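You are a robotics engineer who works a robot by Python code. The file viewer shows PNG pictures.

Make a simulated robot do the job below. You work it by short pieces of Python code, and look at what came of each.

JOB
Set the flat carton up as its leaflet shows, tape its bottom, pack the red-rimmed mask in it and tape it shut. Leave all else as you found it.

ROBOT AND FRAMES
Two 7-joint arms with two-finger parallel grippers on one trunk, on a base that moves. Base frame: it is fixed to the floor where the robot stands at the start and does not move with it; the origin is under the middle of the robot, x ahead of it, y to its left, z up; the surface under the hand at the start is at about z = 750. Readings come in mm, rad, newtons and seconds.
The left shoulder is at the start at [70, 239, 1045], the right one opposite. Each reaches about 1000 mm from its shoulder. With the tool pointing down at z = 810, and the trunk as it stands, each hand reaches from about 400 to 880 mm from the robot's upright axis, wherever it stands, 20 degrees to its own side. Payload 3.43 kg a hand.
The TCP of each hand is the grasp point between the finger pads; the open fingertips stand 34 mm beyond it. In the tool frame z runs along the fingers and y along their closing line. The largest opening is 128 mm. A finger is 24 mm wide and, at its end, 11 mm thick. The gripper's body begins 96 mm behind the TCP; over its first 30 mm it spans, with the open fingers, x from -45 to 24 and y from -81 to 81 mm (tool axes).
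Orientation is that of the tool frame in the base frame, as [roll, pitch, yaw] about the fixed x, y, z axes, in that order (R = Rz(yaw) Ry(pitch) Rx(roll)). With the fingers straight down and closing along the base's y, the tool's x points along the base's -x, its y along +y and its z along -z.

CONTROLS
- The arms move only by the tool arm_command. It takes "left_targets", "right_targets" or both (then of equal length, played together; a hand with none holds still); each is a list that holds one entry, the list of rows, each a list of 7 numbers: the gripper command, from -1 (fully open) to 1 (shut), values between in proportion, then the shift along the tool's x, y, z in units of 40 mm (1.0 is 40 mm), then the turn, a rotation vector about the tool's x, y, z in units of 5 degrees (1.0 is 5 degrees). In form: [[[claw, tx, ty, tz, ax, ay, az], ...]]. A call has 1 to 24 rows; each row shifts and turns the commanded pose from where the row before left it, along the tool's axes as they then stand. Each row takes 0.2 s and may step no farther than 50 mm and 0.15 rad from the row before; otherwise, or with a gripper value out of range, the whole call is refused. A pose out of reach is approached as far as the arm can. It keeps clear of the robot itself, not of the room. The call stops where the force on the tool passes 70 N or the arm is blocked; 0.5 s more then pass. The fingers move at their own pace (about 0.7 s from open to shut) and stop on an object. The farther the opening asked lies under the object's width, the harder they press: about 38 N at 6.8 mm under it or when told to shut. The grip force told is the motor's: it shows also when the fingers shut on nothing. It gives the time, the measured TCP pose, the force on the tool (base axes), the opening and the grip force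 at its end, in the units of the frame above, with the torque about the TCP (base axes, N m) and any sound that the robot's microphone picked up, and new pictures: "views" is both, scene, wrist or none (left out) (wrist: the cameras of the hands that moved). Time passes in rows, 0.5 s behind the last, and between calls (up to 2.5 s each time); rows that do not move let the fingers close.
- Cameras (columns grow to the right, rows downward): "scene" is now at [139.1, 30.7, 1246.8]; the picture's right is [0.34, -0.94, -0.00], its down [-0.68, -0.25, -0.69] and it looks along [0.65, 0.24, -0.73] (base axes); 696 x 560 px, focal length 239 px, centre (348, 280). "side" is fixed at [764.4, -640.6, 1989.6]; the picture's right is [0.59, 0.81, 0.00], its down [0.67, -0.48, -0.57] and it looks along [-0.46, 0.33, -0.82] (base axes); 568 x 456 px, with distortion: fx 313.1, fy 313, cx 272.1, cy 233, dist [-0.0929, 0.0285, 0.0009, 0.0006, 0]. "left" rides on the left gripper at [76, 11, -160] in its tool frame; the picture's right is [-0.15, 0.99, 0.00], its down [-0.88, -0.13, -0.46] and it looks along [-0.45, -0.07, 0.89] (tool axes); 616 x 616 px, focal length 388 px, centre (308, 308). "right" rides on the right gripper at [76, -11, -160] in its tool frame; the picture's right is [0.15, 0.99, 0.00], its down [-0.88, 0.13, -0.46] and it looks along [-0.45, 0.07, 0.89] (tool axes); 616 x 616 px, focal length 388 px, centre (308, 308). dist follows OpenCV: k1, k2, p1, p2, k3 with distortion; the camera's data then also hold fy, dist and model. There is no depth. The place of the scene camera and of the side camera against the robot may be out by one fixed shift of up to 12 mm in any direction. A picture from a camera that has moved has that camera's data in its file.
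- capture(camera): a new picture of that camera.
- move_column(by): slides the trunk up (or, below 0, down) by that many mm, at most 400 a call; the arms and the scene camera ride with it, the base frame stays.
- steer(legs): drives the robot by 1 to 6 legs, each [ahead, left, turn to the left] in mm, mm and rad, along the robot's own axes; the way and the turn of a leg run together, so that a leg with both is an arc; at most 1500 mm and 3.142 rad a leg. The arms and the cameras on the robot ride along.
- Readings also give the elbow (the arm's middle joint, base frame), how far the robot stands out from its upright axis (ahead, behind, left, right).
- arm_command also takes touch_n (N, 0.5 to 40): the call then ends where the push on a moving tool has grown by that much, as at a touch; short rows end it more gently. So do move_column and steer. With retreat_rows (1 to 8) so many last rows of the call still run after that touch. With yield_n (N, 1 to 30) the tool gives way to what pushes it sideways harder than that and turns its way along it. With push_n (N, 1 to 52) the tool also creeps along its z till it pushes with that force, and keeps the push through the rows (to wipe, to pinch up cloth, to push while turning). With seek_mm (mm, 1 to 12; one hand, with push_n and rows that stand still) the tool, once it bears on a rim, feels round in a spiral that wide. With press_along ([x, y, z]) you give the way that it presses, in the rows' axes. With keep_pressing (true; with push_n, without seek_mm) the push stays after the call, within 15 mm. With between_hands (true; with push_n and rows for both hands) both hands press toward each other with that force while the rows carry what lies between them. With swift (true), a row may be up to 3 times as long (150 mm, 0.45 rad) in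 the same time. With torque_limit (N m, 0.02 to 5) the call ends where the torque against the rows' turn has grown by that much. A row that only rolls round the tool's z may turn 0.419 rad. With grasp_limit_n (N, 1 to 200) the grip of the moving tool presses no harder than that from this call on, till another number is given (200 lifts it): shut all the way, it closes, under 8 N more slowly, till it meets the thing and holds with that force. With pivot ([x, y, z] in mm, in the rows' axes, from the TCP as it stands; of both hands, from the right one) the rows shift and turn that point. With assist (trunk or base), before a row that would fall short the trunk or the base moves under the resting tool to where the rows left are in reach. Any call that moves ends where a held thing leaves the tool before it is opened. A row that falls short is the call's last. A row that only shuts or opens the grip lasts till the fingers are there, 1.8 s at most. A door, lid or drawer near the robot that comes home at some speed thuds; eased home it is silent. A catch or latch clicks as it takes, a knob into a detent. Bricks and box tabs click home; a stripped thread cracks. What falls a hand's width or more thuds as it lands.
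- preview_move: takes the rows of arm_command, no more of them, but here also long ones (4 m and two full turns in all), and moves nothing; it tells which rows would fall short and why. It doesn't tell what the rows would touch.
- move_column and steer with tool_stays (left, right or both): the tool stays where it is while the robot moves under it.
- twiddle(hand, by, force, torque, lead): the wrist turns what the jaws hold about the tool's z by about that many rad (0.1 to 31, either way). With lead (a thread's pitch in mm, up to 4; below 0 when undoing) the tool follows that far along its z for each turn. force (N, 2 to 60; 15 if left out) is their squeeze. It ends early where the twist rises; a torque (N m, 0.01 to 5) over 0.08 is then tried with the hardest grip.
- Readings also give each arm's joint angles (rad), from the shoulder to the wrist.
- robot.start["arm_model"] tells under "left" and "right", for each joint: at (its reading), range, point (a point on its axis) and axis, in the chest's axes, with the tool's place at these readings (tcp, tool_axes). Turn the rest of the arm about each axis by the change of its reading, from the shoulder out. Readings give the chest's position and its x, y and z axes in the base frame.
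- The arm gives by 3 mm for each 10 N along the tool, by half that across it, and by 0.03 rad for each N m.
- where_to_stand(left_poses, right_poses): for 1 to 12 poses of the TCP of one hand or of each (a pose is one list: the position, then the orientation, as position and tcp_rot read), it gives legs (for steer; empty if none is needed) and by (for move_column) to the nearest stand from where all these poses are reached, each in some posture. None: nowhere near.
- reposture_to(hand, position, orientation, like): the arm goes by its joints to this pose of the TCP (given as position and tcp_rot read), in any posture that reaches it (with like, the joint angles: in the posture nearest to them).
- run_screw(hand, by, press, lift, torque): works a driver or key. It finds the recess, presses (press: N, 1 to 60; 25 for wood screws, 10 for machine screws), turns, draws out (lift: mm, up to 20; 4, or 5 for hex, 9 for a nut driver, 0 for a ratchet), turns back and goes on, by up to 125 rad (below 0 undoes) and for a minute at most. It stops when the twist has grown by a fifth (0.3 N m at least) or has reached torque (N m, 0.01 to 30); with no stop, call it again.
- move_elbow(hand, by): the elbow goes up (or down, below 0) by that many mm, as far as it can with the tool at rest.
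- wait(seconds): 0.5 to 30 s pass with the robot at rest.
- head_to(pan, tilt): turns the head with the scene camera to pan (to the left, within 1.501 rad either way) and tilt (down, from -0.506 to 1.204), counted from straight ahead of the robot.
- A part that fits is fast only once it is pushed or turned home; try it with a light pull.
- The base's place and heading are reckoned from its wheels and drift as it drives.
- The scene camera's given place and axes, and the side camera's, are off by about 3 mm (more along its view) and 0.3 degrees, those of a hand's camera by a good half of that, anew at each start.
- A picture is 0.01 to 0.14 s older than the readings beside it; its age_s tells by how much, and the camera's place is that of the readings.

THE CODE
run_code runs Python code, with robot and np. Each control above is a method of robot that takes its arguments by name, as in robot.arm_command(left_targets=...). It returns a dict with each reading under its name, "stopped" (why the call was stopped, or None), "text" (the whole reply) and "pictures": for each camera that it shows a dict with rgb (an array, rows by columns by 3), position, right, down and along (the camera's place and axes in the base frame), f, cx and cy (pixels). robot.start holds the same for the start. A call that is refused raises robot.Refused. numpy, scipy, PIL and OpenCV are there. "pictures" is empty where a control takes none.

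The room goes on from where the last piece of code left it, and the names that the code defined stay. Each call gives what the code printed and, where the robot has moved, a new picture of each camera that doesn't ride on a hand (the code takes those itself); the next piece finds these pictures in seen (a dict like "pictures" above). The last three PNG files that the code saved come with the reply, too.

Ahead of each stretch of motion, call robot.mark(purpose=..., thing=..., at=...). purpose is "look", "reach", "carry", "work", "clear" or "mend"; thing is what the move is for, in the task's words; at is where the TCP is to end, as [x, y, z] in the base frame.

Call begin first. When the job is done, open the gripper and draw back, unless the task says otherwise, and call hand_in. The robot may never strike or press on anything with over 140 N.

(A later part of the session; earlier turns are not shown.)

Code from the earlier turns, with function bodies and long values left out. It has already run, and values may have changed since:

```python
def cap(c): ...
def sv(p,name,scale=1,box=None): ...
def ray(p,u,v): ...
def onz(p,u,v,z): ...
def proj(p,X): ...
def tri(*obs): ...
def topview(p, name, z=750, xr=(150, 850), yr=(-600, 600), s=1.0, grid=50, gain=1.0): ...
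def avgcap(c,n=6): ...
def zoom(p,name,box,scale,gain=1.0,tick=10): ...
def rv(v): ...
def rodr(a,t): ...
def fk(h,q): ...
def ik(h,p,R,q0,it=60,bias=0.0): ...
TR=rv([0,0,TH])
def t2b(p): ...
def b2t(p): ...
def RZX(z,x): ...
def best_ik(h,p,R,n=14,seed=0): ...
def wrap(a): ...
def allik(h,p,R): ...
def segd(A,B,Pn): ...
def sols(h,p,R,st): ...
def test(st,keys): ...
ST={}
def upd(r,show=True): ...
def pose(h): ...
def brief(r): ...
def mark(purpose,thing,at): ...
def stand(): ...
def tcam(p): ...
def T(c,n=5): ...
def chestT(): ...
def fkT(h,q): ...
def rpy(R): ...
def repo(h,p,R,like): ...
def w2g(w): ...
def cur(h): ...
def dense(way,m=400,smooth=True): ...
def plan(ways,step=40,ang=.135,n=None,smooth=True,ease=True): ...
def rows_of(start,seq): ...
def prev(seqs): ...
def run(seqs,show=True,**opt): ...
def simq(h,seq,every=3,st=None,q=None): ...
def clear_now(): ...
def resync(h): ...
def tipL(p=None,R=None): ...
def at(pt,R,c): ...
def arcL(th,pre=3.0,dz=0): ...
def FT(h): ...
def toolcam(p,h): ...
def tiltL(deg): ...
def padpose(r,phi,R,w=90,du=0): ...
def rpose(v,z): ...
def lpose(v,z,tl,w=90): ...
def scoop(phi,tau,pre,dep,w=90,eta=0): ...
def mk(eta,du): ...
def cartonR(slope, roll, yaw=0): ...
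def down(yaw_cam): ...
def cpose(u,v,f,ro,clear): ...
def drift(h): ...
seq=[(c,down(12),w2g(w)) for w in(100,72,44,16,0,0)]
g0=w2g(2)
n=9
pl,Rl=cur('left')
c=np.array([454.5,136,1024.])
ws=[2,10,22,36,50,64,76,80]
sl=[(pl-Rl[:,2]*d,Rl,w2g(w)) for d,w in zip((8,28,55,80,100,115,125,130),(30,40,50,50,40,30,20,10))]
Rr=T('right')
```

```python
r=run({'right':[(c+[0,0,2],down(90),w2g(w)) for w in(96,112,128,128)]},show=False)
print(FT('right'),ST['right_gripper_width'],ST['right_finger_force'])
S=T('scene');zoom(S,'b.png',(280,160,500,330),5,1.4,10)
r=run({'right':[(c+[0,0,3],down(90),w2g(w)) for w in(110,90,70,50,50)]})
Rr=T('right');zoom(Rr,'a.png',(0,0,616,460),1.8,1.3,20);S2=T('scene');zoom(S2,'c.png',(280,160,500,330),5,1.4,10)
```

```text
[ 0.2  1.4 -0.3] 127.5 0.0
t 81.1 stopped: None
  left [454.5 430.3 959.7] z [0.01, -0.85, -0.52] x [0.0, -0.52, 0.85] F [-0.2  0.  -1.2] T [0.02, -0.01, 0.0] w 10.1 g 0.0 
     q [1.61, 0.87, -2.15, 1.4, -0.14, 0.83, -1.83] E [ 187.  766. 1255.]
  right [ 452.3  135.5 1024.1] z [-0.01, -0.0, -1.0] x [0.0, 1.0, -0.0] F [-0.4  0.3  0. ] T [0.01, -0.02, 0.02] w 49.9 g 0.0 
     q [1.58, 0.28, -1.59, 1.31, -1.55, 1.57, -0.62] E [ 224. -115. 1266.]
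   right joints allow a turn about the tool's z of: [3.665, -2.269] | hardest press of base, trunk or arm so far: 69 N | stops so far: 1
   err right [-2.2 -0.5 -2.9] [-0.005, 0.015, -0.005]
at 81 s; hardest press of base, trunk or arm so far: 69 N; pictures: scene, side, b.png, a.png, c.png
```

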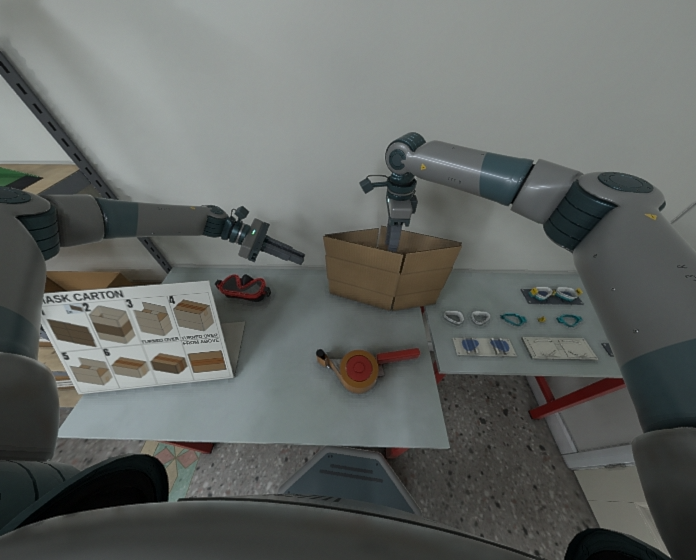

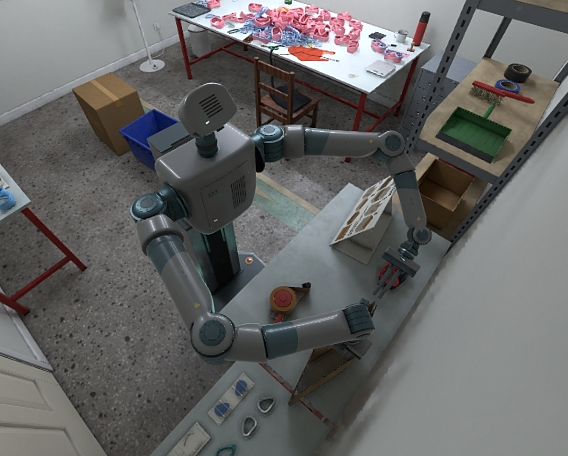

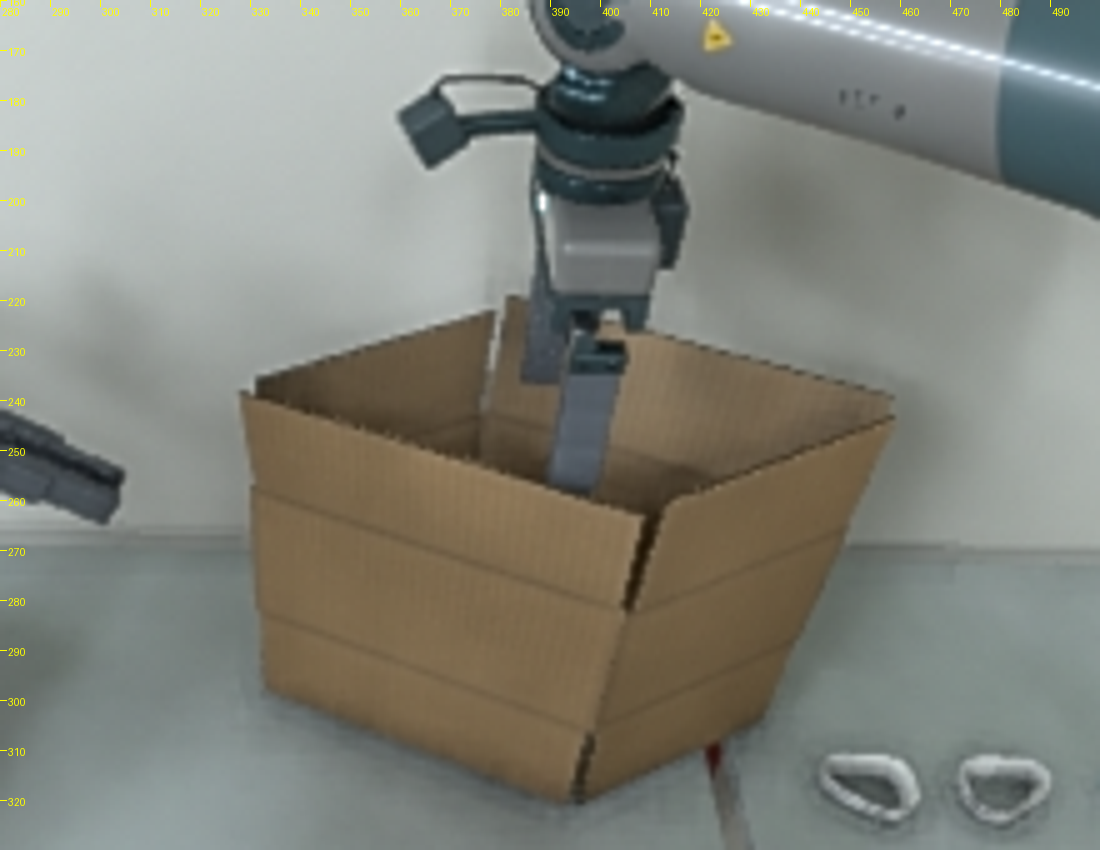

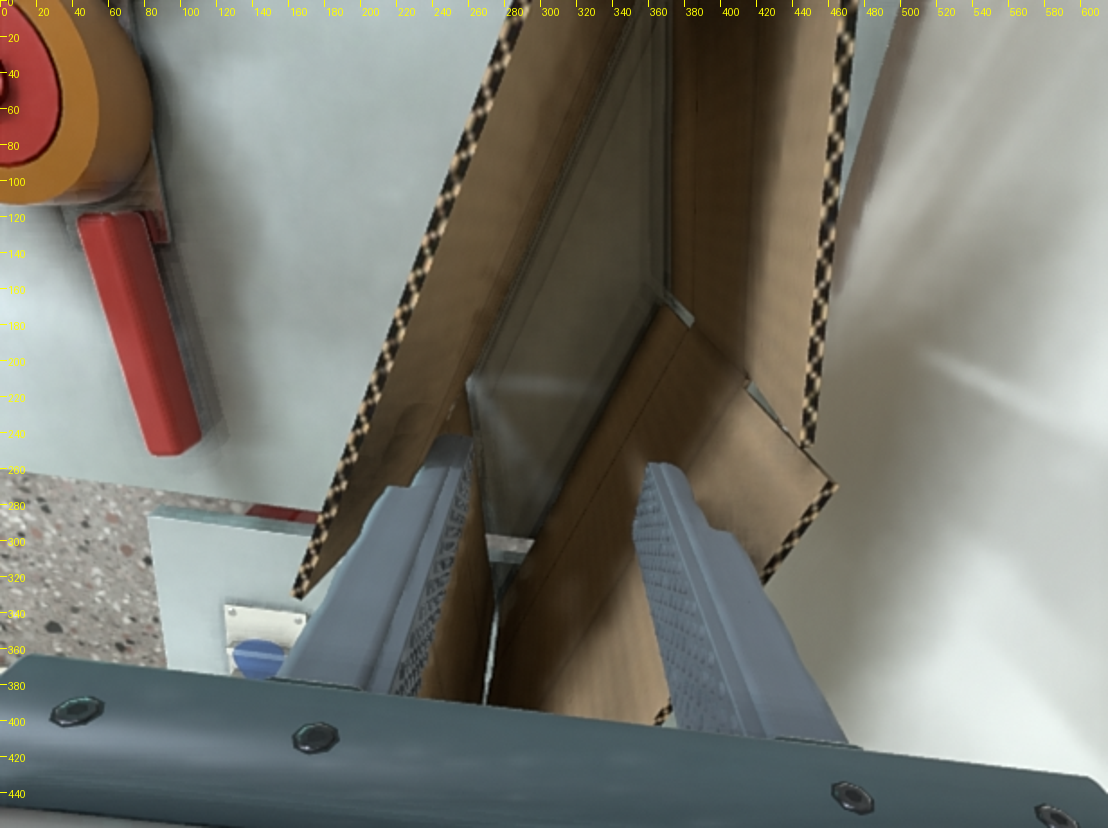

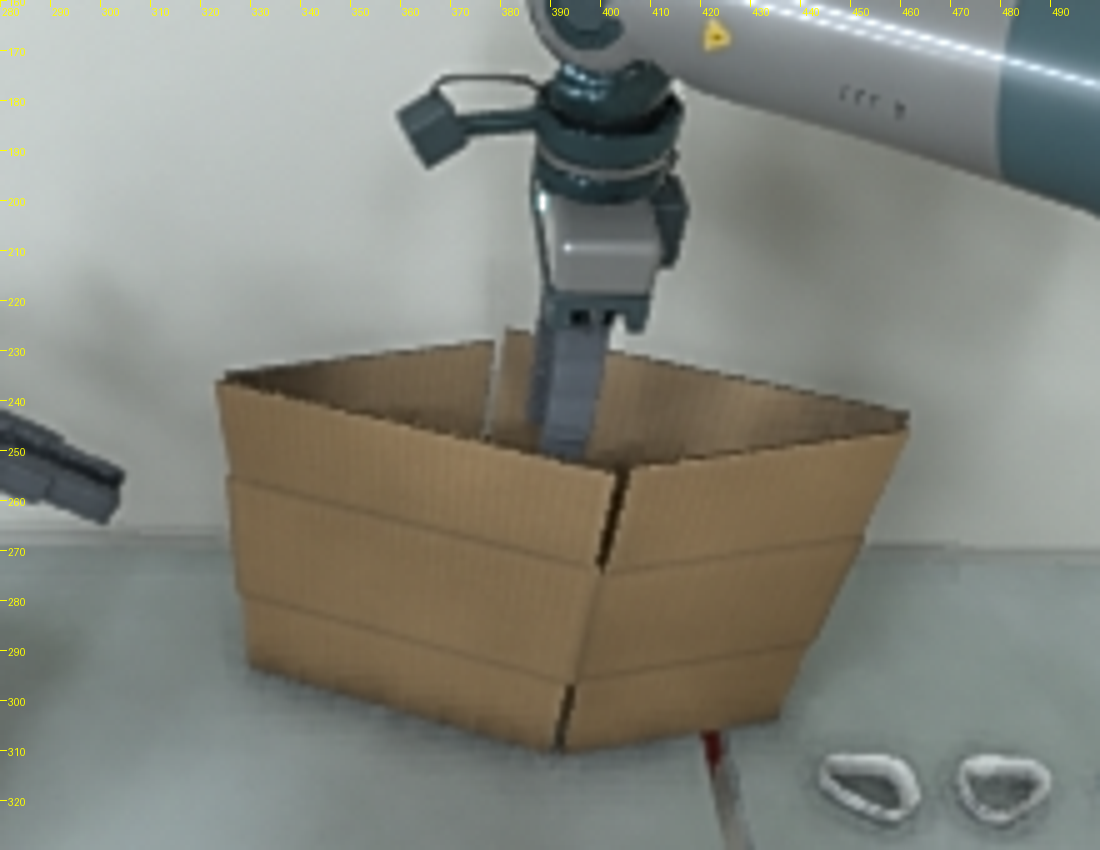

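```python
def tubeS(S,pts,z): return {k:onz(S,*v,z) for k,v in pts.items()}
print('full',tubeS(S,dict(A=(329,237),B=(380,220.5),C=(458,241),D=(411,261)),1030))
t=tubeS(S2,dict(A=(324,235.3),B=(380,227),C=(461.5,243.5),D=(404,254)),1030);print(t)
print(tubeS(S2,dict(A=(330,292.5),C=(435.5,303.5),D=(391.5,310)),750.5))
print('crease',tubeS(S2,dict(A=(325.5,255.5),C=(453,267),D=(400.3,274.3)),946))
print('hand: B',onz(Rr,447,248,1027),onz(Rr,462,269,1030),'D',onz(Rr,165,331,1030),'DA',onz(Rr,285,5,1030),'AB',onz(Rr,470,5,1027),'BC',onz(Rr,367,401,1030))
print('floor: B',onz(Rr,369,162,750.5),'D',onz(Rr,259,212,750.5),'C',onz(Rr,277,333,750.5))
zoom(T('left'),'a.png',(0,0,616,460),1.8,1.5,20)
```

```text
full {'A': array([ 444.4,  319. , 1030. ]), 'B': array([ 527.4,  169.9, 1030. ]), 'C': array([ 436.6,  -41.2, 1030. ]), 'D': array([ 353.5,  101.2, 1030. ])}
{'A': array([ 451.6,  333.7, 1030. ]), 'B': array([ 494.8,  171.7, 1030. ]), 'C': array([ 426.1,  -48. , 1030. ]), 'D': array([ 379.4,  115.7, 1030. ])}
{'A': array([463.6, 333.2, 750.5]), 'C': array([423.2, -53.1, 750.5]), 'D': array([390.8, 109.1, 750.5])}
crease {'A': array([457.5, 335.8, 946. ]), 'C': array([417.6, -50.2, 946. ]), 'D': array([383.8, 111. , 946. ])}
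hand: B [ 506.1  168.4 1027. ] [ 513.9  161.2 1030. ] D [ 388.3  111.1 1030. ] DA [ 429.4  239.6 1030. ] AB [ 488.4  248.5 1027. ] BC [ 489.5   84.9 1030. ]
floor: B [507.2 170.6 750.5] D [397.1 101.2 750.5] C [433.8 -52.3 750.5]
at 81 s; hardest press of base, trunk or arm so far: 69 N; pictures: a.png
```

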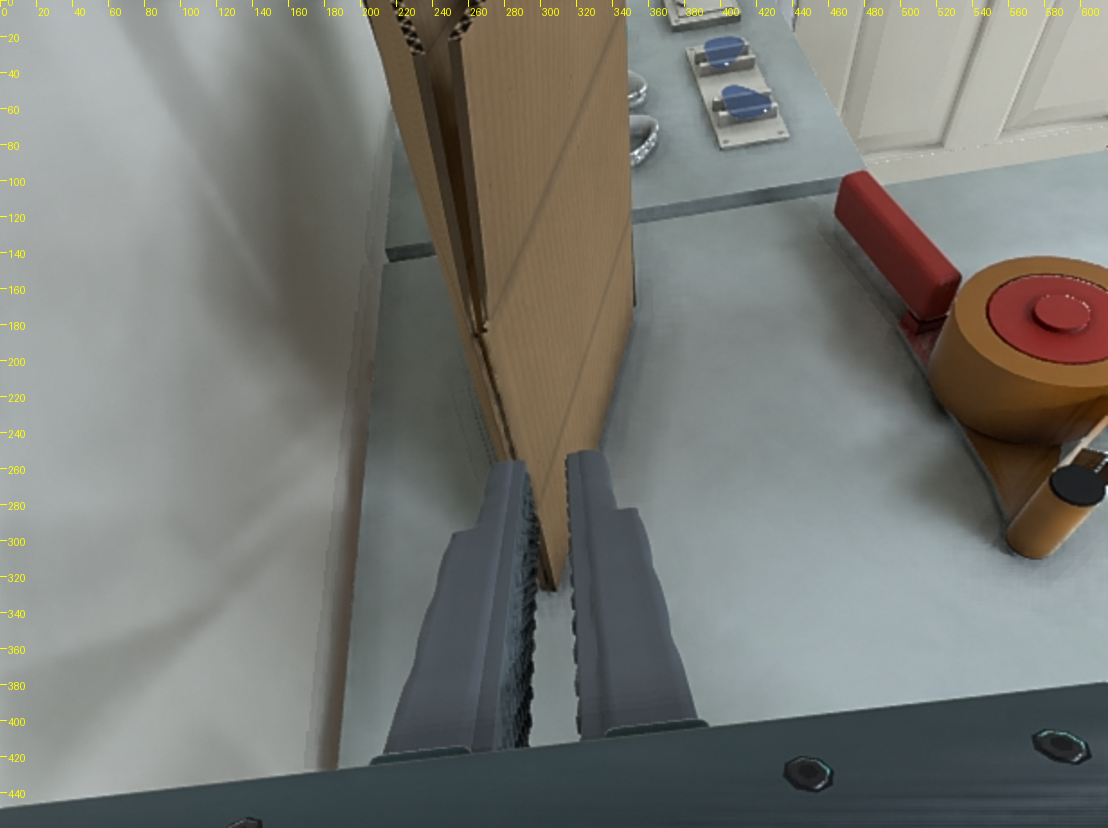

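```python
def gunpose(rc,beta,gam,kap=38,e1g=215):
    # rc roller centre (mid tape width); returns TCP pose
    g=np.radians(gam);b=np.radians(beta);k=np.radians(kap)
    d=np.array([-np.cos(g),np.sin(g),0]);m=np.array([np.sin(g),np.cos(g),0]);Z=np.array([0,0,1.])
    e1=np.cos(b)*d+np.sin(b)*Z; e2=-np.sin(b)*d+np.cos(b)*Z
    return np.array(rc)+e1*e1g+e2*29-m*8, RZX(np.cos(k)*m-np.sin(k)*e1,-e1)
for gam,cc in ((45,(390,200)),):
  g=np.radians(gam);d=np.array([-np.cos(g),np.sin(g),0]);m=np.array([np.sin(g),np.cos(g),0])
  for top in (950,866):
    c0=np.array([*cc,top]);Z=np.array([0,0,1.])
    keys=[('start','right',*gunpose(c0-d*134-Z*50,100,gam)),('edge','right',*gunpose(c0-d*120+Z*12,85,gam)),('mid','right',*gunpose(c0+Z*12,60,gam)),('edge2','right',*gunpose(c0+d*120+Z*12,35,gam)),('end','right',*gunpose(c0+d*134-Z*50,25,gam)),('cut','right',*gunpose(c0+d*140-Z*55,65,gam))]
    print(gam,top);test(stand(),keys)
  keys=[('flip0','right',np.array([*cc,850])-m*120,RZX(m,[0,0,-1])),('flip1','right',np.array([*cc,950])-m*120,RZX(m,-d)),('flip1b','right',np.array([*cc,950])-m*120,RZX(m,d)),('flip2','right',np.array([*cc,850])-m*120,RZX(m-[0,0,.2],[0,0,1])),('Lpiv','left',np.array([*cc,875])+m*108,RZX(-m-[0,0,1.2],[0,0,1])),
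   ('pick','right',[212,115,790],RZX([-.1,.61,-.79],[-.16,.99,0]))]
  test(stand(),keys)
```

```text
45 950
   start  | m0.38 n23 [ 1.9  0.7 -2.1  1.5 -0.7  0.4  2.6] E[ 138 -264 1353] cl528 | m1.01 n31 [ 1.2  0.7 -1.   1.5  1.5 -1.  -0.1] E[ 133 -264 1156] cl331
   edge  | m0.29 n21 [ 2.1  0.6 -2.2  1.8 -1.6  0.3 -2.7] E[ 114 -249 1438] cl613 | m0.69 n29 [ 1.2  0.6 -0.8  1.8  1.1 -1.3  0.1] E[ 150 -238 1144] cl319
   mid  | m0.18 n24 [ 1.1  0.2 -1.   2.3 -2.7  1.8 -2.8] E[ 197 -100 1096] cl271 | m0.18 n28 [ 1.1  0.2 -1.   2.3  0.5 -1.8  0.4] E[ 197 -100 1096] cl271
   edge2  | m0.06 n2 [ 0.4 -0.3 -1.3  2.3  2.4  1.9  2.6] E[  8 160 911] cl86 | m0.06 n2 [ 0.4 -0.3 -1.3  2.3 -0.7 -1.9 -0.5] E[  8 160 911] cl86
   end  | m0.18 n3 [ 0.4 -0.2 -1.6  2.1  2.3  1.8  2.8] E[-14 109 882] cl57 | m0.20 n4 [ 0.4 -0.2 -1.6  2.1 -0.9 -1.8 -0.3] E[-14 109 882] cl57
   cut  | m0.12 n22 [ 1.2  0.1 -1.4  2.4 -2.7  1.9 -2.3] E[ 222  -29 1127] cl302 | m0.12 n25 [ 1.2  0.1 -1.4  2.4  0.4 -1.9  0.8] E[ 222  -29 1127] cl302
45 866
   start  | m0.45 n36 [ 1.7  0.6 -2.1  1.5 -0.7  0.3  2.5] E[ 150 -262 1300] cl475 | m1.04 n36 [ 1.1  0.7 -1.1  1.5  1.5 -0.8 -0.2] E[ 121 -265 1128] cl303
   edge  | m0.44 n23 [ 1.8  0.7 -2.   1.8 -2.   0.4 -2.6] E[ 134 -271 1343] cl518 | m0.68 n33 [ 0.9  0.5 -0.7  1.8  1.  -1.3 -0. ] E[ 125 -206 1052] cl227
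   mid  | m0.14 n17 [ 1.6  0.4 -1.8  2.3 -2.7  1.4 -2.1] E[ 216 -150 1274] cl449 | m0.19 n33 [ 0.4 -0.2 -0.6  2.3 -0.  -1.8 -0.5] E[ 30  83 899] cl74
   edge2  | m0.19 n3 [ 0.4 -0.2 -1.4  2.2  2.4  1.8  2.8] E[-22  99 876] cl51 | m0.22 n5 [ 0.4 -0.2 -1.4  2.2 -0.7 -1.8 -0.3] E[-22  99 876] cl51
   end  | m0.03 n0 [ 0.7 -0.2 -1.9  2.   2.5  1.9 -3. ] E[ 77  79 930] cl105 | m0.30 n6 [ 0.4 -0.1 -1.6  2.  -0.9 -1.7 -0.1] E[-34  69 865] cl40
   cut  | m0.12 n12 [ 2.  -0.2 -2.3  2.3 -2.7  1.4 -1.3] E[ 217   77 1396] cl400 | m0.17 n29 [ 0.3 -0.2 -0.9  2.3 -0.2 -1.7 -0.2] E[-26  82 871] cl46
   flip0  | m0.70 n28 [-0.1  0.4 -0.3  1.8 -1.4  0.5  1.7] E[-190 -134  856] cl596 | m0.70 n26 [-0.1  0.4 -0.3  1.8  1.8 -0.5 -1.4] E[-190 -134  856] cl596
   flip1  | m0.44 n25 [-0.1  0.1  0.   2.1 -1.8  0.9  0.6] E[-178  -24  834] cl608 | m0.44 n27 [-0.1  0.1 -0.   2.1  1.3 -0.9 -2.6] E[-180  -50  836] cl609
   flip1b  | m0.44 n26 [-0.1  0.1 -0.   2.1 -1.8  0.9 -2.6] E[-180  -50  836] cl609 | m0.44 n26 [-0.1  0.1  0.   2.1  1.3 -0.9  0.6] E[-178  -24  834] cl608
   flip2  | m0.58 n27 [-0.1  0.2 -0.1  1.9 -1.9  0.8 -1. ] E[-191  -70  839] cl598 | m0.58 n27 [-0.1  0.2 -0.1  1.9  1.2 -0.8  2.1] E[-191  -70  839] cl598
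   Lpiv  | m0.55 n40 [ 1.4  0.2 -1.9  0.6 -0.7  1.5 -2. ] E[ 281  505 1175] cl139 | m0.51 n38 [ 1.3  0.2 -1.8  0.6  2.3 -1.5  1.1] E[ 277  509 1161] cl125
   pick  | m0.64 n26 [ 0.5  0.6 -0.8  1.9 -1.8  1.4 -1. ] E[ -27 -240  946] cl121 | m0.64 n26 [ 0.5  0.6 -0.8  1.9  1.3 -1.4  2.1] E[ -27 -240  946] cl121
at 81 s; hardest press of base, trunk or arm so far: 69 N; pictures: none, as the robot has not moved
```

```python
def dp(h,poses,st,jump=0.55,ret=False,q0=None):
    best=None;back=[];Qs=[]
    for p,R in poses:
        o=sols(h,p,R,st)
        if o is None: return (-9,None) if ret else -9
        Q,E,W,M,cl=o; 
        M=np.minimum(M,np.abs(Q[...,5])+0.05)   # keep off the wrist singularity
        M=np.where((cl[None]>30)&(Q[...,2]<0.2),M,-9)[:2].reshape(-1);Q=Q[:2].reshape(-1,7)
        if best is None:
            best=M if q0 is None else np.where(np.abs(Q-q0).max(-1)<jump,M,-9)
        else:
            d=np.abs(Q[:,None]-Qs[-1][None]).max(-1); sc=np.where(d<jump,best[None]-1e-3*d,-9); j=sc.argmax(1); back.append(j); best=np.minimum(M,sc.max(1))
        Qs.append(Q)
    if not ret: return best.max()
    j=best.argmax();path=[Qs[-1][j]]
    for b,Q in zip(back[::-1],Qs[-2::-1]): j=b[j];path.append(Q[j])
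    return best.max(),np.array(path[::-1])
def tapepath(cc,top,gam,kap,flipcam=False):
    g=np.radians(gam);d=np.array([-np.cos(g),np.sin(g),0]);c0=np.array([*cc,top]);Z=np.array([0,0,1.])
    ks=[(-134,-50,98),(-134,0,92),(-110,12,84),(-60,12,74),(0,12,62),(60,12,52),(120,12,44),(134,-10,42),(134,-50,42),(136,-52,54),(140,-55,66)]
    out=[gunpose(c0+d*a+Z*z,b,gam,kap) for a,z,b in ks]
    if flipcam: out=[(p,R@rv([0,0,np.pi])) for p,R in out]
    return out
import time;t0=time.time()
for kap in (0,20,35,50):
  for gam,cc in ((0,(340,290)),(20,(365,260)),(45,(390,200)),(70,(390,150)),(90,(400,140))):
    row=[]
    for st in (stand(),(-350,250,-.1,1262),(-350,250,-.1,1150),(-300,450,-.1,1230),(-330,380,.25,1230)):
        row.append('%.2f/%.2f'%tuple(dp('right',tapepath(cc,top,gam,kap),st) for top in (950,866)))
    print(kap,gam,row)
print(time.time()-t0)
```

```text
0 0 ['-0.04/0.11', '-9.00/-9.00', '-9.00/-9.00', '-9.00/-9.00', '0.02/-9.00']
0 20 ['-0.08/0.06', '-9.00/-9.00', '0.12/-9.00', '0.00/-9.00', '-0.15/-0.01']
0 45 ['0.05/0.18', '0.32/0.43', '0.25/0.30', '-0.03/0.09', '-0.15/-0.03']
0 70 ['0.15/0.24', '0.43/0.44', '0.41/0.43', '0.13/0.23', '-9.00/0.12']
0 90 ['0.12/0.21', '0.20/0.18', '0.21/0.21', '0.31/0.38', '-9.00/0.23']
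20 0 ['-0.26/-0.12', '-9.00/-9.00', '-9.00/-9.00', '-9.00/-9.00', '-9.00/-0.10']
20 20 ['-0.21/-0.09', '-9.00/-9.00', '-9.00/-9.00', '-0.21/-9.00', '-0.37/-0.24']
20 45 ['0.03/0.10', '0.29/0.36', '0.26/0.28', '-0.15/-0.06', '-0.24/-0.15']
20 70 ['0.15/0.20', '0.28/0.29', '0.26/0.26', '0.14/0.18', '-9.00/0.07']
20 90 ['0.04/0.09', '0.05/0.02', '0.05/0.05', '0.32/0.37', '-9.00/-9.00']
35 0 ['-0.38/-0.25', '-9.00/-9.00', '-9.00/-9.00', '-9.00/-9.00', '-9.00/-0.28']
35 20 ['-0.20/-0.13', '-9.00/-9.00', '-9.00/-9.00', '-9.00/-9.00', '-0.48/-0.36']
35 45 ['0.06/0.13', '0.31/0.36', '0.33/0.31', '-0.14/-0.08', '-0.20/-0.15']
35 70 ['0.02/0.08', '0.15/0.17', '0.16/0.15', '0.22/0.23', '0.12/0.13']
35 90 ['-0.04/-0.03', '-0.10/-0.13', '-0.09/-0.09', '0.30/0.27', '-9.00/-9.00']
50 0 ['-0.41/-0.31', '-9.00/-9.00', '-9.00/-9.00', '-9.00/-9.00', '-0.54/-0.45']
50 20 ['-0.12/-0.07', '-9.00/-9.00', '-9.00/-9.00', '-9.00/-9.00', '-0.48/-0.41']
50 45 ['0.02/-0.00', '0.20/0.20', '0.23/0.21', '-0.05/-0.02', '-0.09/-0.07']
50 70 ['-0.03/-0.04', '0.05/0.06', '0.06/0.06', '0.35/0.29', '0.26/0.25']
50 90 ['-0.13/-0.14', '-9.00/-9.00', '-9.00/-9.00', '0.25/0.24', '0.28/0.29']
18.151346683502197
at 81 s; hardest press of base, trunk or arm so far: 69 N; pictures: none, as the robot has not moved
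```

```python
def holdposes(cc,top,gam):
    g=np.radians(gam);d=np.array([-np.cos(g),np.sin(g),0]);m=np.array([np.sin(g),np.cos(g),0]);c0=np.array([*cc,top]);Z=np.array([0,0,1.])
    R1=RZX(-Z-d*.35,-d);R2=RZX(-Z-m*.25-d*.2,-d)
    return [(c0+d*85-R1[:,2]*34,R1),(c0+d*60+m*70+Z*60,R2),(c0+d*0+m*70-R2[:,2]*34,R2)]
s0=stand()
for kap in (25,35):
  for gam,cc in ((45,(390,200)),(55,(400,170)),(65,(410,150)),(75,(420,130))):
    row=[]
    for st in ((s0[0],s0[1],s0[2],1360),(s0[0],s0[1],s0[2],1450),(-300,250,-.1,1350),(-310,330,-.1,1300),(-330,300,-.1,1230),(-280,330,-.3,1300)):
        row.append('%.2f/%.2f L%.1f/%.1f'%(*(dp('right',tapepath(cc,top,gam,kap),st) for top in (950,866)),*(dp('left',holdposes(cc,top,gam),st,jump=1.2) for top in (950,866))))
    print(kap,gam,' | '.join(row))
```

```text
25 45 0.12/0.24 L0.5/0.6 | 0.25/0.42 L0.6/0.5 | 0.27/0.37 L0.7/0.7 | 0.08/0.19 L0.6/0.6 | 0.15/0.20 L0.6/0.6 | 0.14/0.24 L0.5/0.6
25 55 0.20/0.30 L0.6/0.7 | 0.31/0.46 L0.7/0.6 | 0.35/0.44 L0.6/0.5 | 0.22/0.30 L0.4/0.3 | 0.29/0.32 L0.4/0.4 | 0.27/0.36 L0.6/0.7
25 65 0.25/0.34 L0.6/0.5 | 0.34/0.36 L0.5/0.4 | 0.31/0.34 L0.4/-9.0 | 0.34/0.41 L-9.0/-9.0 | 0.31/0.37 L-9.0/-9.0 | 0.30/0.34 L0.7/0.6
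25 75 0.21/0.26 L0.4/0.3 | 0.26/0.25 L0.3/-9.0 | 0.24/0.24 L-9.0/-9.0 | 0.31/0.39 L-9.0/-9.0 | 0.28/0.31 L-9.0/-9.0 | 0.22/0.25 L0.5/-9.0
35 45 0.15/0.25 L0.5/0.6 | 0.26/0.41 L0.6/0.5 | 0.29/0.38 L0.7/0.7 | 0.12/0.20 L0.6/0.6 | 0.20/0.23 L0.6/0.6 | 0.17/0.25 L0.5/0.6
35 55 0.20/0.30 L0.6/0.7 | 0.31/0.39 L0.7/0.6 | 0.24/0.34 L0.6/0.5 | 0.26/0.31 L0.4/0.3 | 0.30/0.27 L0.4/0.4 | 0.20/0.35 L0.6/0.7
35 65 0.15/0.24 L0.6/0.5 | 0.25/0.28 L0.5/0.4 | 0.19/0.26 L0.4/-9.0 | 0.25/0.33 L-9.0/-9.0 | 0.26/0.25 L-9.0/-9.0 | 0.17/0.26 L0.7/0.6
35 75 0.11/0.17 L0.4/0.3 | 0.18/0.17 L0.3/-9.0 | 0.15/0.16 L-9.0/-9.0 | 0.24/0.28 L-9.0/-9.0 | 0.23/0.22 L-9.0/-9.0 | 0.13/0.16 L0.5/-9.0
at 81 s; hardest press of base, trunk or arm so far: 69 N; pictures: none, as the robot has not moved
```

```python
resync('left');resync('right'); pl,Rl=cur('left'); pr,_=cur('right')
mAB=np.array([487,250.]);mDC=np.array([414.5,25.5]);yc=-77
g40=w2g(40)
wl=[([458,440,1040],RZX([0,-.65,-.75],[0,-1,.5]),w2g(20)),([470,400,1100],RZX([0,-.35,-.93],[.1,-1,0]),w2g(30)),([483,300,1100],down(yc),g40),([*mAB,1085],down(yc),g40)]
wr=[([452,133,1062],down(85),w2g(40)),([445,110,1090],down(55),g40),([425,50,1095],down(-15),g40),([*mDC,1085],down(yc),g40)]
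sq=plan({'left':wl,'right':wr},ang=.145); prev(sq); simq('left',sq['left'],4); simq('right',sq['right'],4)
def campos(h,p,R): return p+R@np.array([80,11 if h=='left' else -11,-170])
print([int(np.linalg.norm(campos('left',*a[:2])-campos('right',*b[:2]))) for a,b in zip(sq['left'],sq['right'])])
print([int(b[0][2]) for b in sq['right']])
mark('reach','carton',[*mAB,1085])
r=run(sq)
L=T('left');Rr=T('right');zoom(L,'a.png',(0,0,616,460),1.8,1.5,20);zoom(Rr,'b.png',(0,0,616,460),1.8,1.3,20)
```

```text
rows 22 | every row is in reach
   0 [455. 433. 968.] [1.6, 0.88, -2.1, 1.38, -0.24, 0.86, -1.76] m0.47 E [ 184.  764. 1252.] W [ 453.  631. 1096.] cl110 
   4 [ 457.  440. 1031.] [1.84, 0.86, -2.19, 1.48, -0.52, 0.87, -1.4] m0.37 E [ 183.  759. 1323.] W [ 457.  602. 1202.] cl195 
   8 [ 464.  425. 1082.] [1.98, 0.77, -2.2, 1.51, -0.77, 0.98, -1.03] m0.37 E [ 194.  728. 1375.] W [ 463.  542. 1287.] cl269 
   12 [ 473.  386. 1100.] [1.99, 0.62, -2.12, 1.47, -0.97, 1.12, -0.71] m0.44 E [ 222.  671. 1396.] W [ 472.  453. 1326.] cl311 
   16 [ 481.  323. 1100.] [1.94, 0.41, -2.03, 1.35, -1.13, 1.31, -0.45] m0.54 E [ 256.  586. 1393.] W [ 480.  339. 1335.] cl322 
   20 [ 486.  258. 1088.] [1.88, 0.25, -1.98, 1.22, -1.17, 1.38, -0.38] m0.58 E [ 273.  515. 1377.] W [ 486.  258. 1324.] cl317 
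   21 [ 487.  250. 1085.] [1.87, 0.23, -1.98, 1.2, -1.17, 1.38, -0.38] m0.58 E [ 275.  508. 1374.] W [ 487.  250. 1321.] cl316 
   0 [ 452.  135. 1044.] [1.59, 0.27, -1.56, 1.29, -1.55, 1.6, -0.6] m0.41 E [ 227. -115. 1272.] W [ 454.  135. 1280.] cl447 
   4 [ 445.  111. 1090.] [1.66, 0.32, -1.54, 1.34, -1.5, 1.64, -0.06] m0.36 E [ 219. -138. 1299.] W [ 445.  111. 1326.] cl474 
   8 [ 436.   82. 1093.] [1.67, 0.39, -1.55, 1.4, -1.49, 1.65, 0.49] m0.36 E [ 207. -166. 1302.] W [ 436.   82. 1329.] cl477 
   12 [ 427.   54. 1095.] [1.67, 0.46, -1.55, 1.46, -1.49, 1.65, 1.05] m0.36 E [ 195. -191. 1303.] W [ 427.   54. 1331.] cl478 
   16 [ 420.   37. 1093.] [1.67, 0.5, -1.55, 1.49, -1.49, 1.64, 1.61] m0.36 E [ 187. -206. 1302.] W [ 420.   37. 1329.] cl477 
   20 [ 415.   26. 1086.] [1.66, 0.53, -1.56, 1.52, -1.5, 1.64, 2.17] m0.37 E [ 181. -217. 1298.] W [ 415.   26. 1322.] cl473 
   21 [ 414.   25. 1085.] [1.66, 0.53, -1.56, 1.52, -1.5, 1.63, 2.24] m0.37 E [ 181. -218. 1297.] W [ 415.   26. 1321.] cl472 
[327, 327, 323, 321, 320, 320, 320, 319, 318, 317, 315, 312, 306, 297, 285, 272, 260, 247, 240, 234, 228, 225]
[1043, 1068, 1079, 1086, 1089, 1090, 1091, 1092, 1093, 1094, 1094, 1094, 1094, 1094, 1094, 1094, 1092, 1091, 1089, 1088, 1086, 1085]
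t 86.8 stopped: None
  left [ 485.9  251.8 1084.8] z [-0.0, 0.01, -1.0] x [0.22, -0.98, -0.01] F [ 0.5 -0.5 -0.2] T [-0.01, -0.02, -0.02] w 39.7 g 0.1 
     q [1.98, 0.17, -2.19, 1.23, -0.99, 1.25, -0.42] E [ 263.  495. 1414.]
  right [ 414.3   25.4 1084.3] z [0.0, 0.01, -1.0] x [0.23, -0.97, -0.0] F [0.1 0.2 0.9] T [-0.02, -0.01, -0.01] w 40.1 g 0.0 
     q [1.71, 0.54, -1.63, 1.54, -1.45, 1.58, 2.24] E [ 175. -221. 1311.]
   left joints allow a turn about the tool's z of: [2.618, -3.491] | right joints allow a turn about the tool's z of: [0.698, -5.236] | hardest press of base, trunk or arm so far: 69 N | stops so far: 1
   err left [-1.1  1.8 -0.2] [0.006, 0.002, -0.004]
   err right [-0.2 -0.1 -0.7] [0.005, -0.0, 0.01]
at 87 s; hardest press of base, trunk or arm so far: 69 N; pictures: scene, side, a.png, b.png
```

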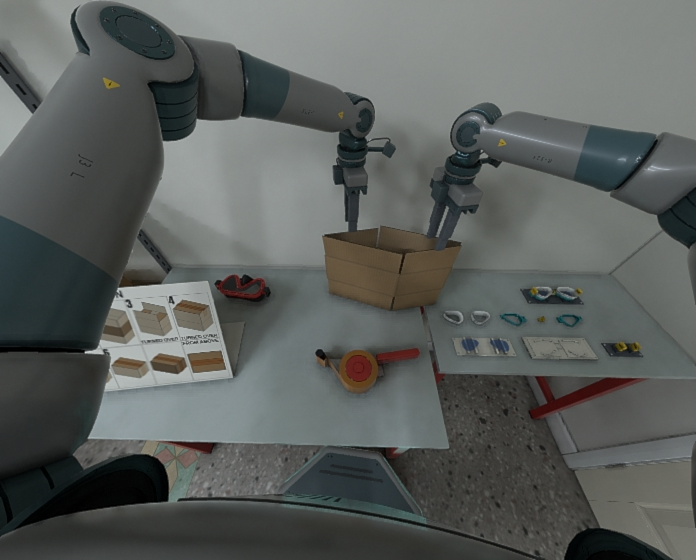

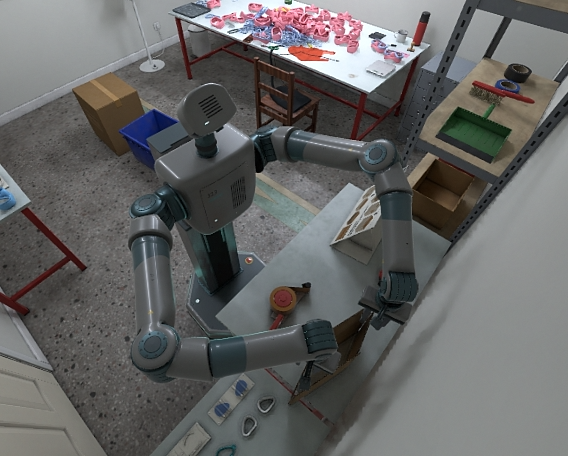

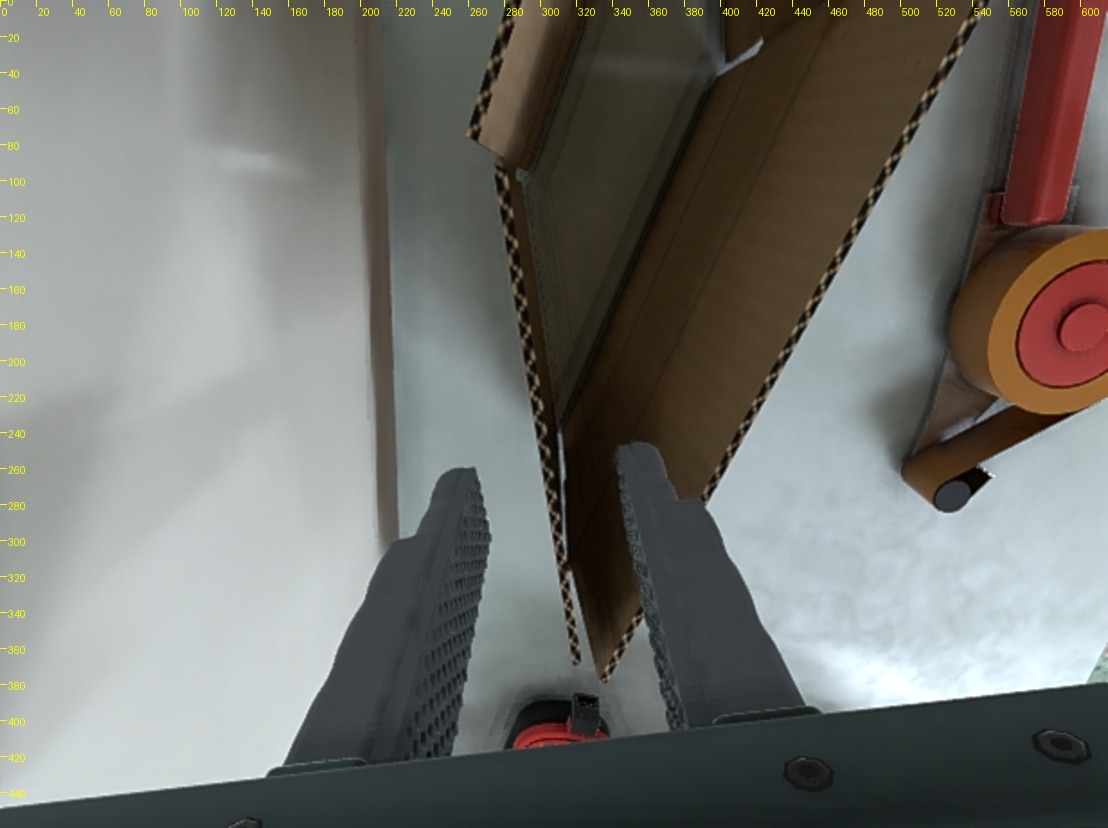

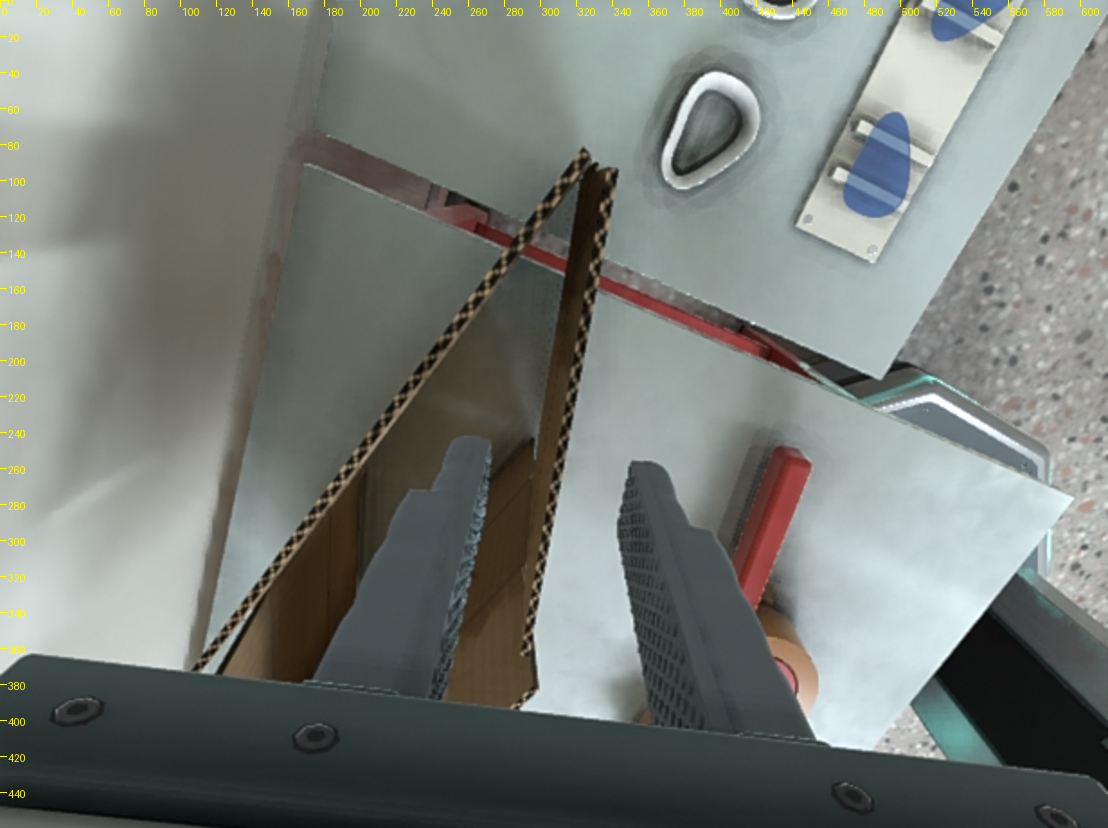

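```python
b=onz(L,277,88,1026);a=onz(L,320,368,1026);print('AB',a,b,(a+b)/2,np.degrees(np.arctan2(*(b-a)[[1,0]])),np.linalg.norm(a-b))
print('DA',onz(L,335,378,1030),onz(L,545,3,1030),'floor',onz(L,290,97,751),onz(L,311,238,751),onz(L,396,42,751))
c_=onz(Rr,340,94,1026);d_=onz(Rr,292,363,1026);print('DC',c_,d_,(c_+d_)/2,np.degrees(np.arctan2(*(c_-d_)[[1,0]])),np.linalg.norm(c_-d_))
print('CB',onz(Rr,326,83,1030),onz(Rr,110,372,1030),'floor D',onz(Rr,296,243,751))
```

```text
AB [ 472.4  334.  1026. ] [ 508.3  168.3 1026. ] [ 490.3  251.1 1026. ] -77.76937786168577 169.5961222439402
DA [ 461.7  338.7 1030. ] [ 391.3  126.9 1030. ] floor [513.2 167.5 751. ] [477.1 327.5 751. ] [404.3 108.2 751. ]
DC [ 431.4  -57.4 1026. ] [ 395.9  101.5 1026. ] [ 413.6   22.1 1026. ] -77.41560466852114 162.8543207063075
CB [ 439.6  -58.9 1030. ] [ 508.7  152.4 1030. ] floor D [399.6 108.  751. ]
at 87 s; hardest press of base, trunk or arm so far: 69 N; pictures: none, as the robot has not moved
```

```python
resync('left');resync('right')
mAB=np.array([491,250.5]);mDC=np.array([413.6,22.5]);yc=-77.5;g=w2g(28)
mark('reach','carton',[*mAB,953])
sq=plan({'left':[([*mAB,1060],down(yc),g),([*mAB,953],down(yc),g)],'right':[([*mDC,1060],down(yc),g),([*mDC,953],down(yc),g)]},step=24)
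r=run(sq,show=False); print(r['stopped'],FT('left'),FT('right'))
if not r['stopped'] and abs(FT('left')[2])<4 and abs(FT('right')[2])<4:
    r=run({h:[(*cur(h),x) for x in(w2g(10),1,1)] for h in('left','right')})
zoom(T('scene'),'c.png',(280,140,500,330),5,1.4,10)
```

```text
None [ 0.3 -0.2 -0.3] [ 1.2 -0.2  0.5]
t 90.0 stopped: None
  left [492.2 247.6 952.5] z [0.0, 0.0, -1.0] x [0.22, -0.98, -0.0] F [-0.9 -0.5  1.7] T [-0.08, 0.03, -0.08] w 2.9 g 38.0 
     q [1.77, 0.16, -2.2, 1.19, -1.14, 1.11, -0.39] E [ 286.  484. 1327.]
  right [414.1  22.2 954.3] z [0.0, -0.0, -1.0] x [0.21, -0.98, 0.0] F [-0.4  0.9  0.2] T [0.05, -0.05, 0.03] w 3.1 g 38.3 
     q [1.53, 0.54, -1.7, 1.54, -1.6, 1.42, 2.27] E [ 177. -219. 1246.]
   left joints allow a turn about the tool's z of: [2.618, -3.491] | right joints allow a turn about the tool's z of: [0.698, -5.236] | hardest press of base, trunk or arm so far: 69 N | stops so far: 1
   err left [ 1.2 -2.9 -0.5] [0.001, -0.004, -0.0]
   err right [ 0.5 -0.3  1.3] [-0.002, -0.001, -0.005]
at 90 s; hardest press of base, trunk or arm so far: 69 N; pictures: scene, side, c.png
```

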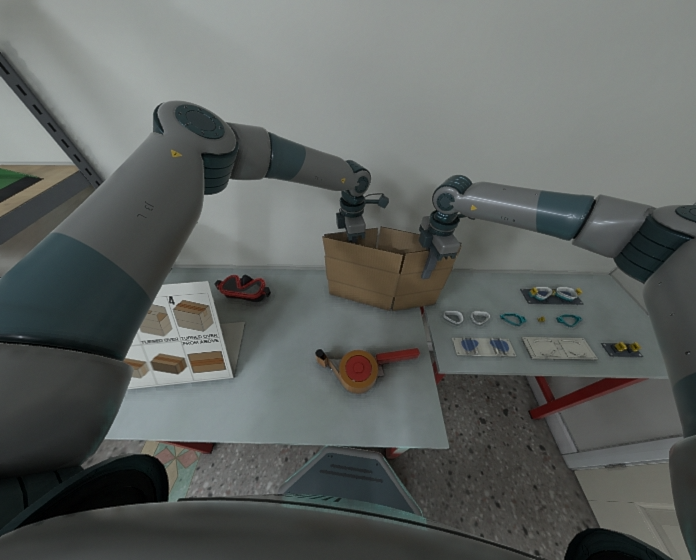

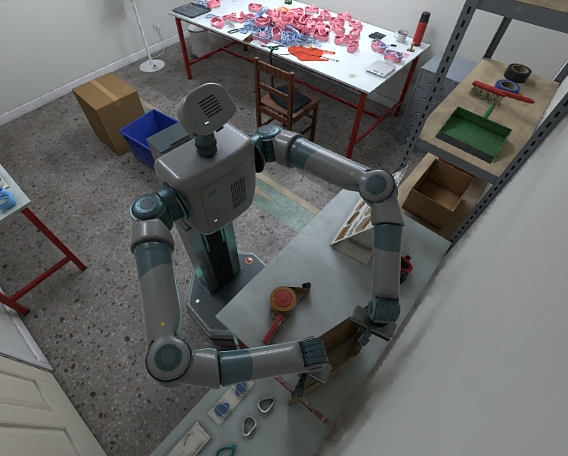

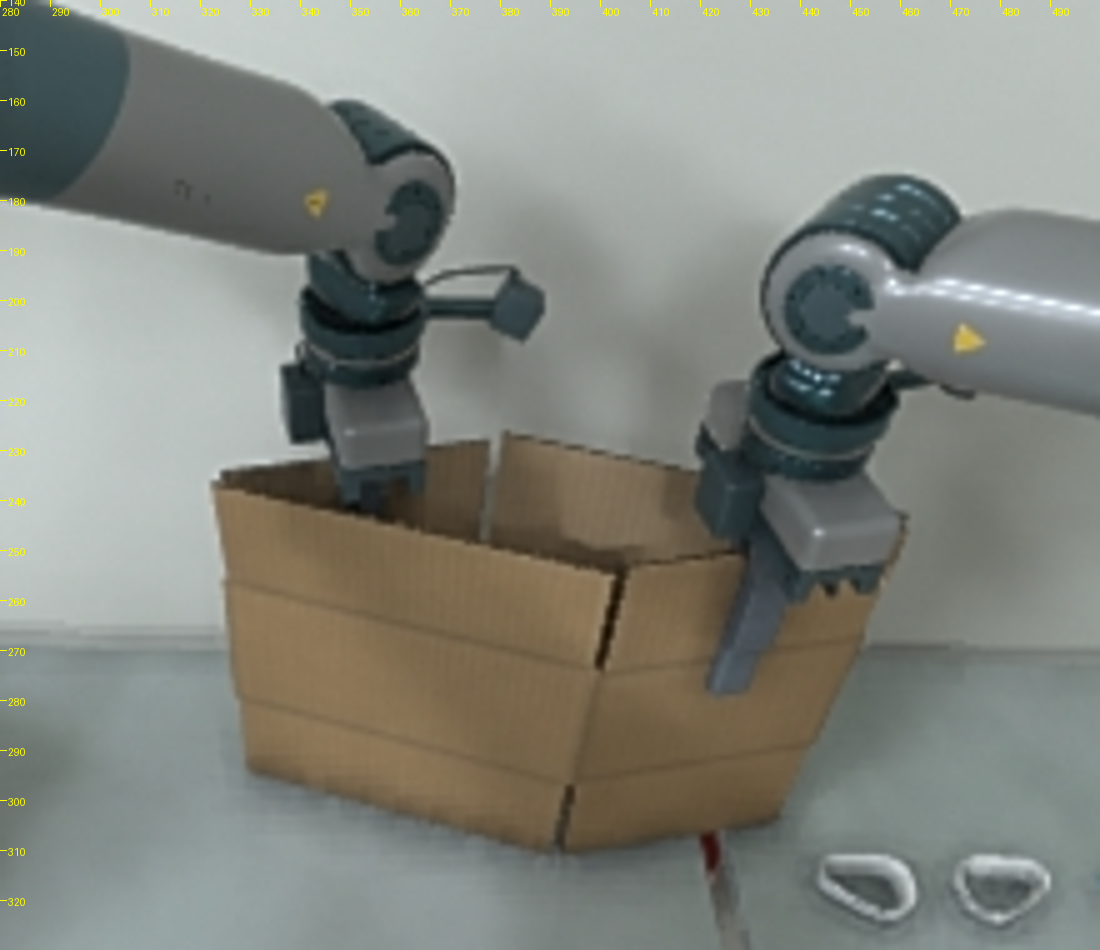

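```python
pL,_=cur('left');pR,_=cur('right')
def uv(a): a=np.radians(a); return np.array([np.cos(a),np.sin(a),0])
hv=(pL-pR)/2-1.5*uv(yc+90); HA=np.linalg.norm(hv[:2])-0.5; lam0=np.degrees(np.arctan2(hv[1],hv[0])); c0=(pL+pR)/2; th0=yc+180-lam0
print(HA*2,lam0,th0,c0)
def tube(c,lam,th,g=1):
    y=lam+th-180; h=HA*uv(lam)+1.5*uv(y+90); c=np.array(c,float)
    return (c+h,down(y),g),(c-h,down(y),g)
def both(states,**kw):
    s=[tube(*x,**kw) for x in states]; return {'left':[a for a,b in s],'right':[b for a,b in s]}
n=17; w=np.ones(n);w[0]=w[-1]=.5; s=np.cumsum(w)/w.sum()
c1=np.array([425,165,963.])
states=[(np.r_[c0[:2]+(c1-c0)[:2]*x,953+10*min(1,x*8)],lam0+(100-lam0)*x,th0+(114-th0)*x) for x in s]
sq=both(states); prev(sq)
mark('work','carton',sq['left'][-1][0])
r=run(sq)
def Mz(): return [round(float((np.array(ST[h+'_torque'])@TR)[2]),2) for h in('left','right')]
zoom(T('scene'),'c.png',(260,140,500,350),5,1.4,10)
```

```text
238.23686743983708 71.86324591869237 30.63675408130763 [452.3 136.5 953. ]
rows 17 | every row is in reach
t 93.9 stopped: None
  left [401.9 285.5 963.7] z [-0.0, 0.0, -1.0] x [0.83, 0.56, 0.0] F [-1.4  4.3 -1.1] T [0.25, -0.03, -0.18] w 2.9 g 38.1 
     q [1.89, 0.3, -2.23, 1.63, -1.25, 1.02, 1.82] E [ 269.  548. 1372.]
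  right [448.2  44.6 963.6] z [-0.0, 0.0, -1.0] x [0.83, 0.56, 0.0] F [ 1.8 -4.1  0.7] T [0.01, 0.03, -0.11] w 3.1 g 38.2 
     q [1.55, 0.44, -1.69, 1.4, -1.57, 1.44, 0.26] E [ 199. -185. 1249.]
   left joints allow a turn about the tool's z of: [4.887, -1.396] | right joints allow a turn about the tool's z of: [2.618, -3.142] | hardest press of base, trunk or arm so far: 69 N | stops so far: 1
   err left [-1.6  2.   0.7] [0.005, 0.003, -0.0]
   err right [ 1.7 -1.8  0.6] [0.004, 0.001, -0.003]
at 94 s; hardest press of base, trunk or arm so far: 69 N; pictures: scene, side, c.png
```

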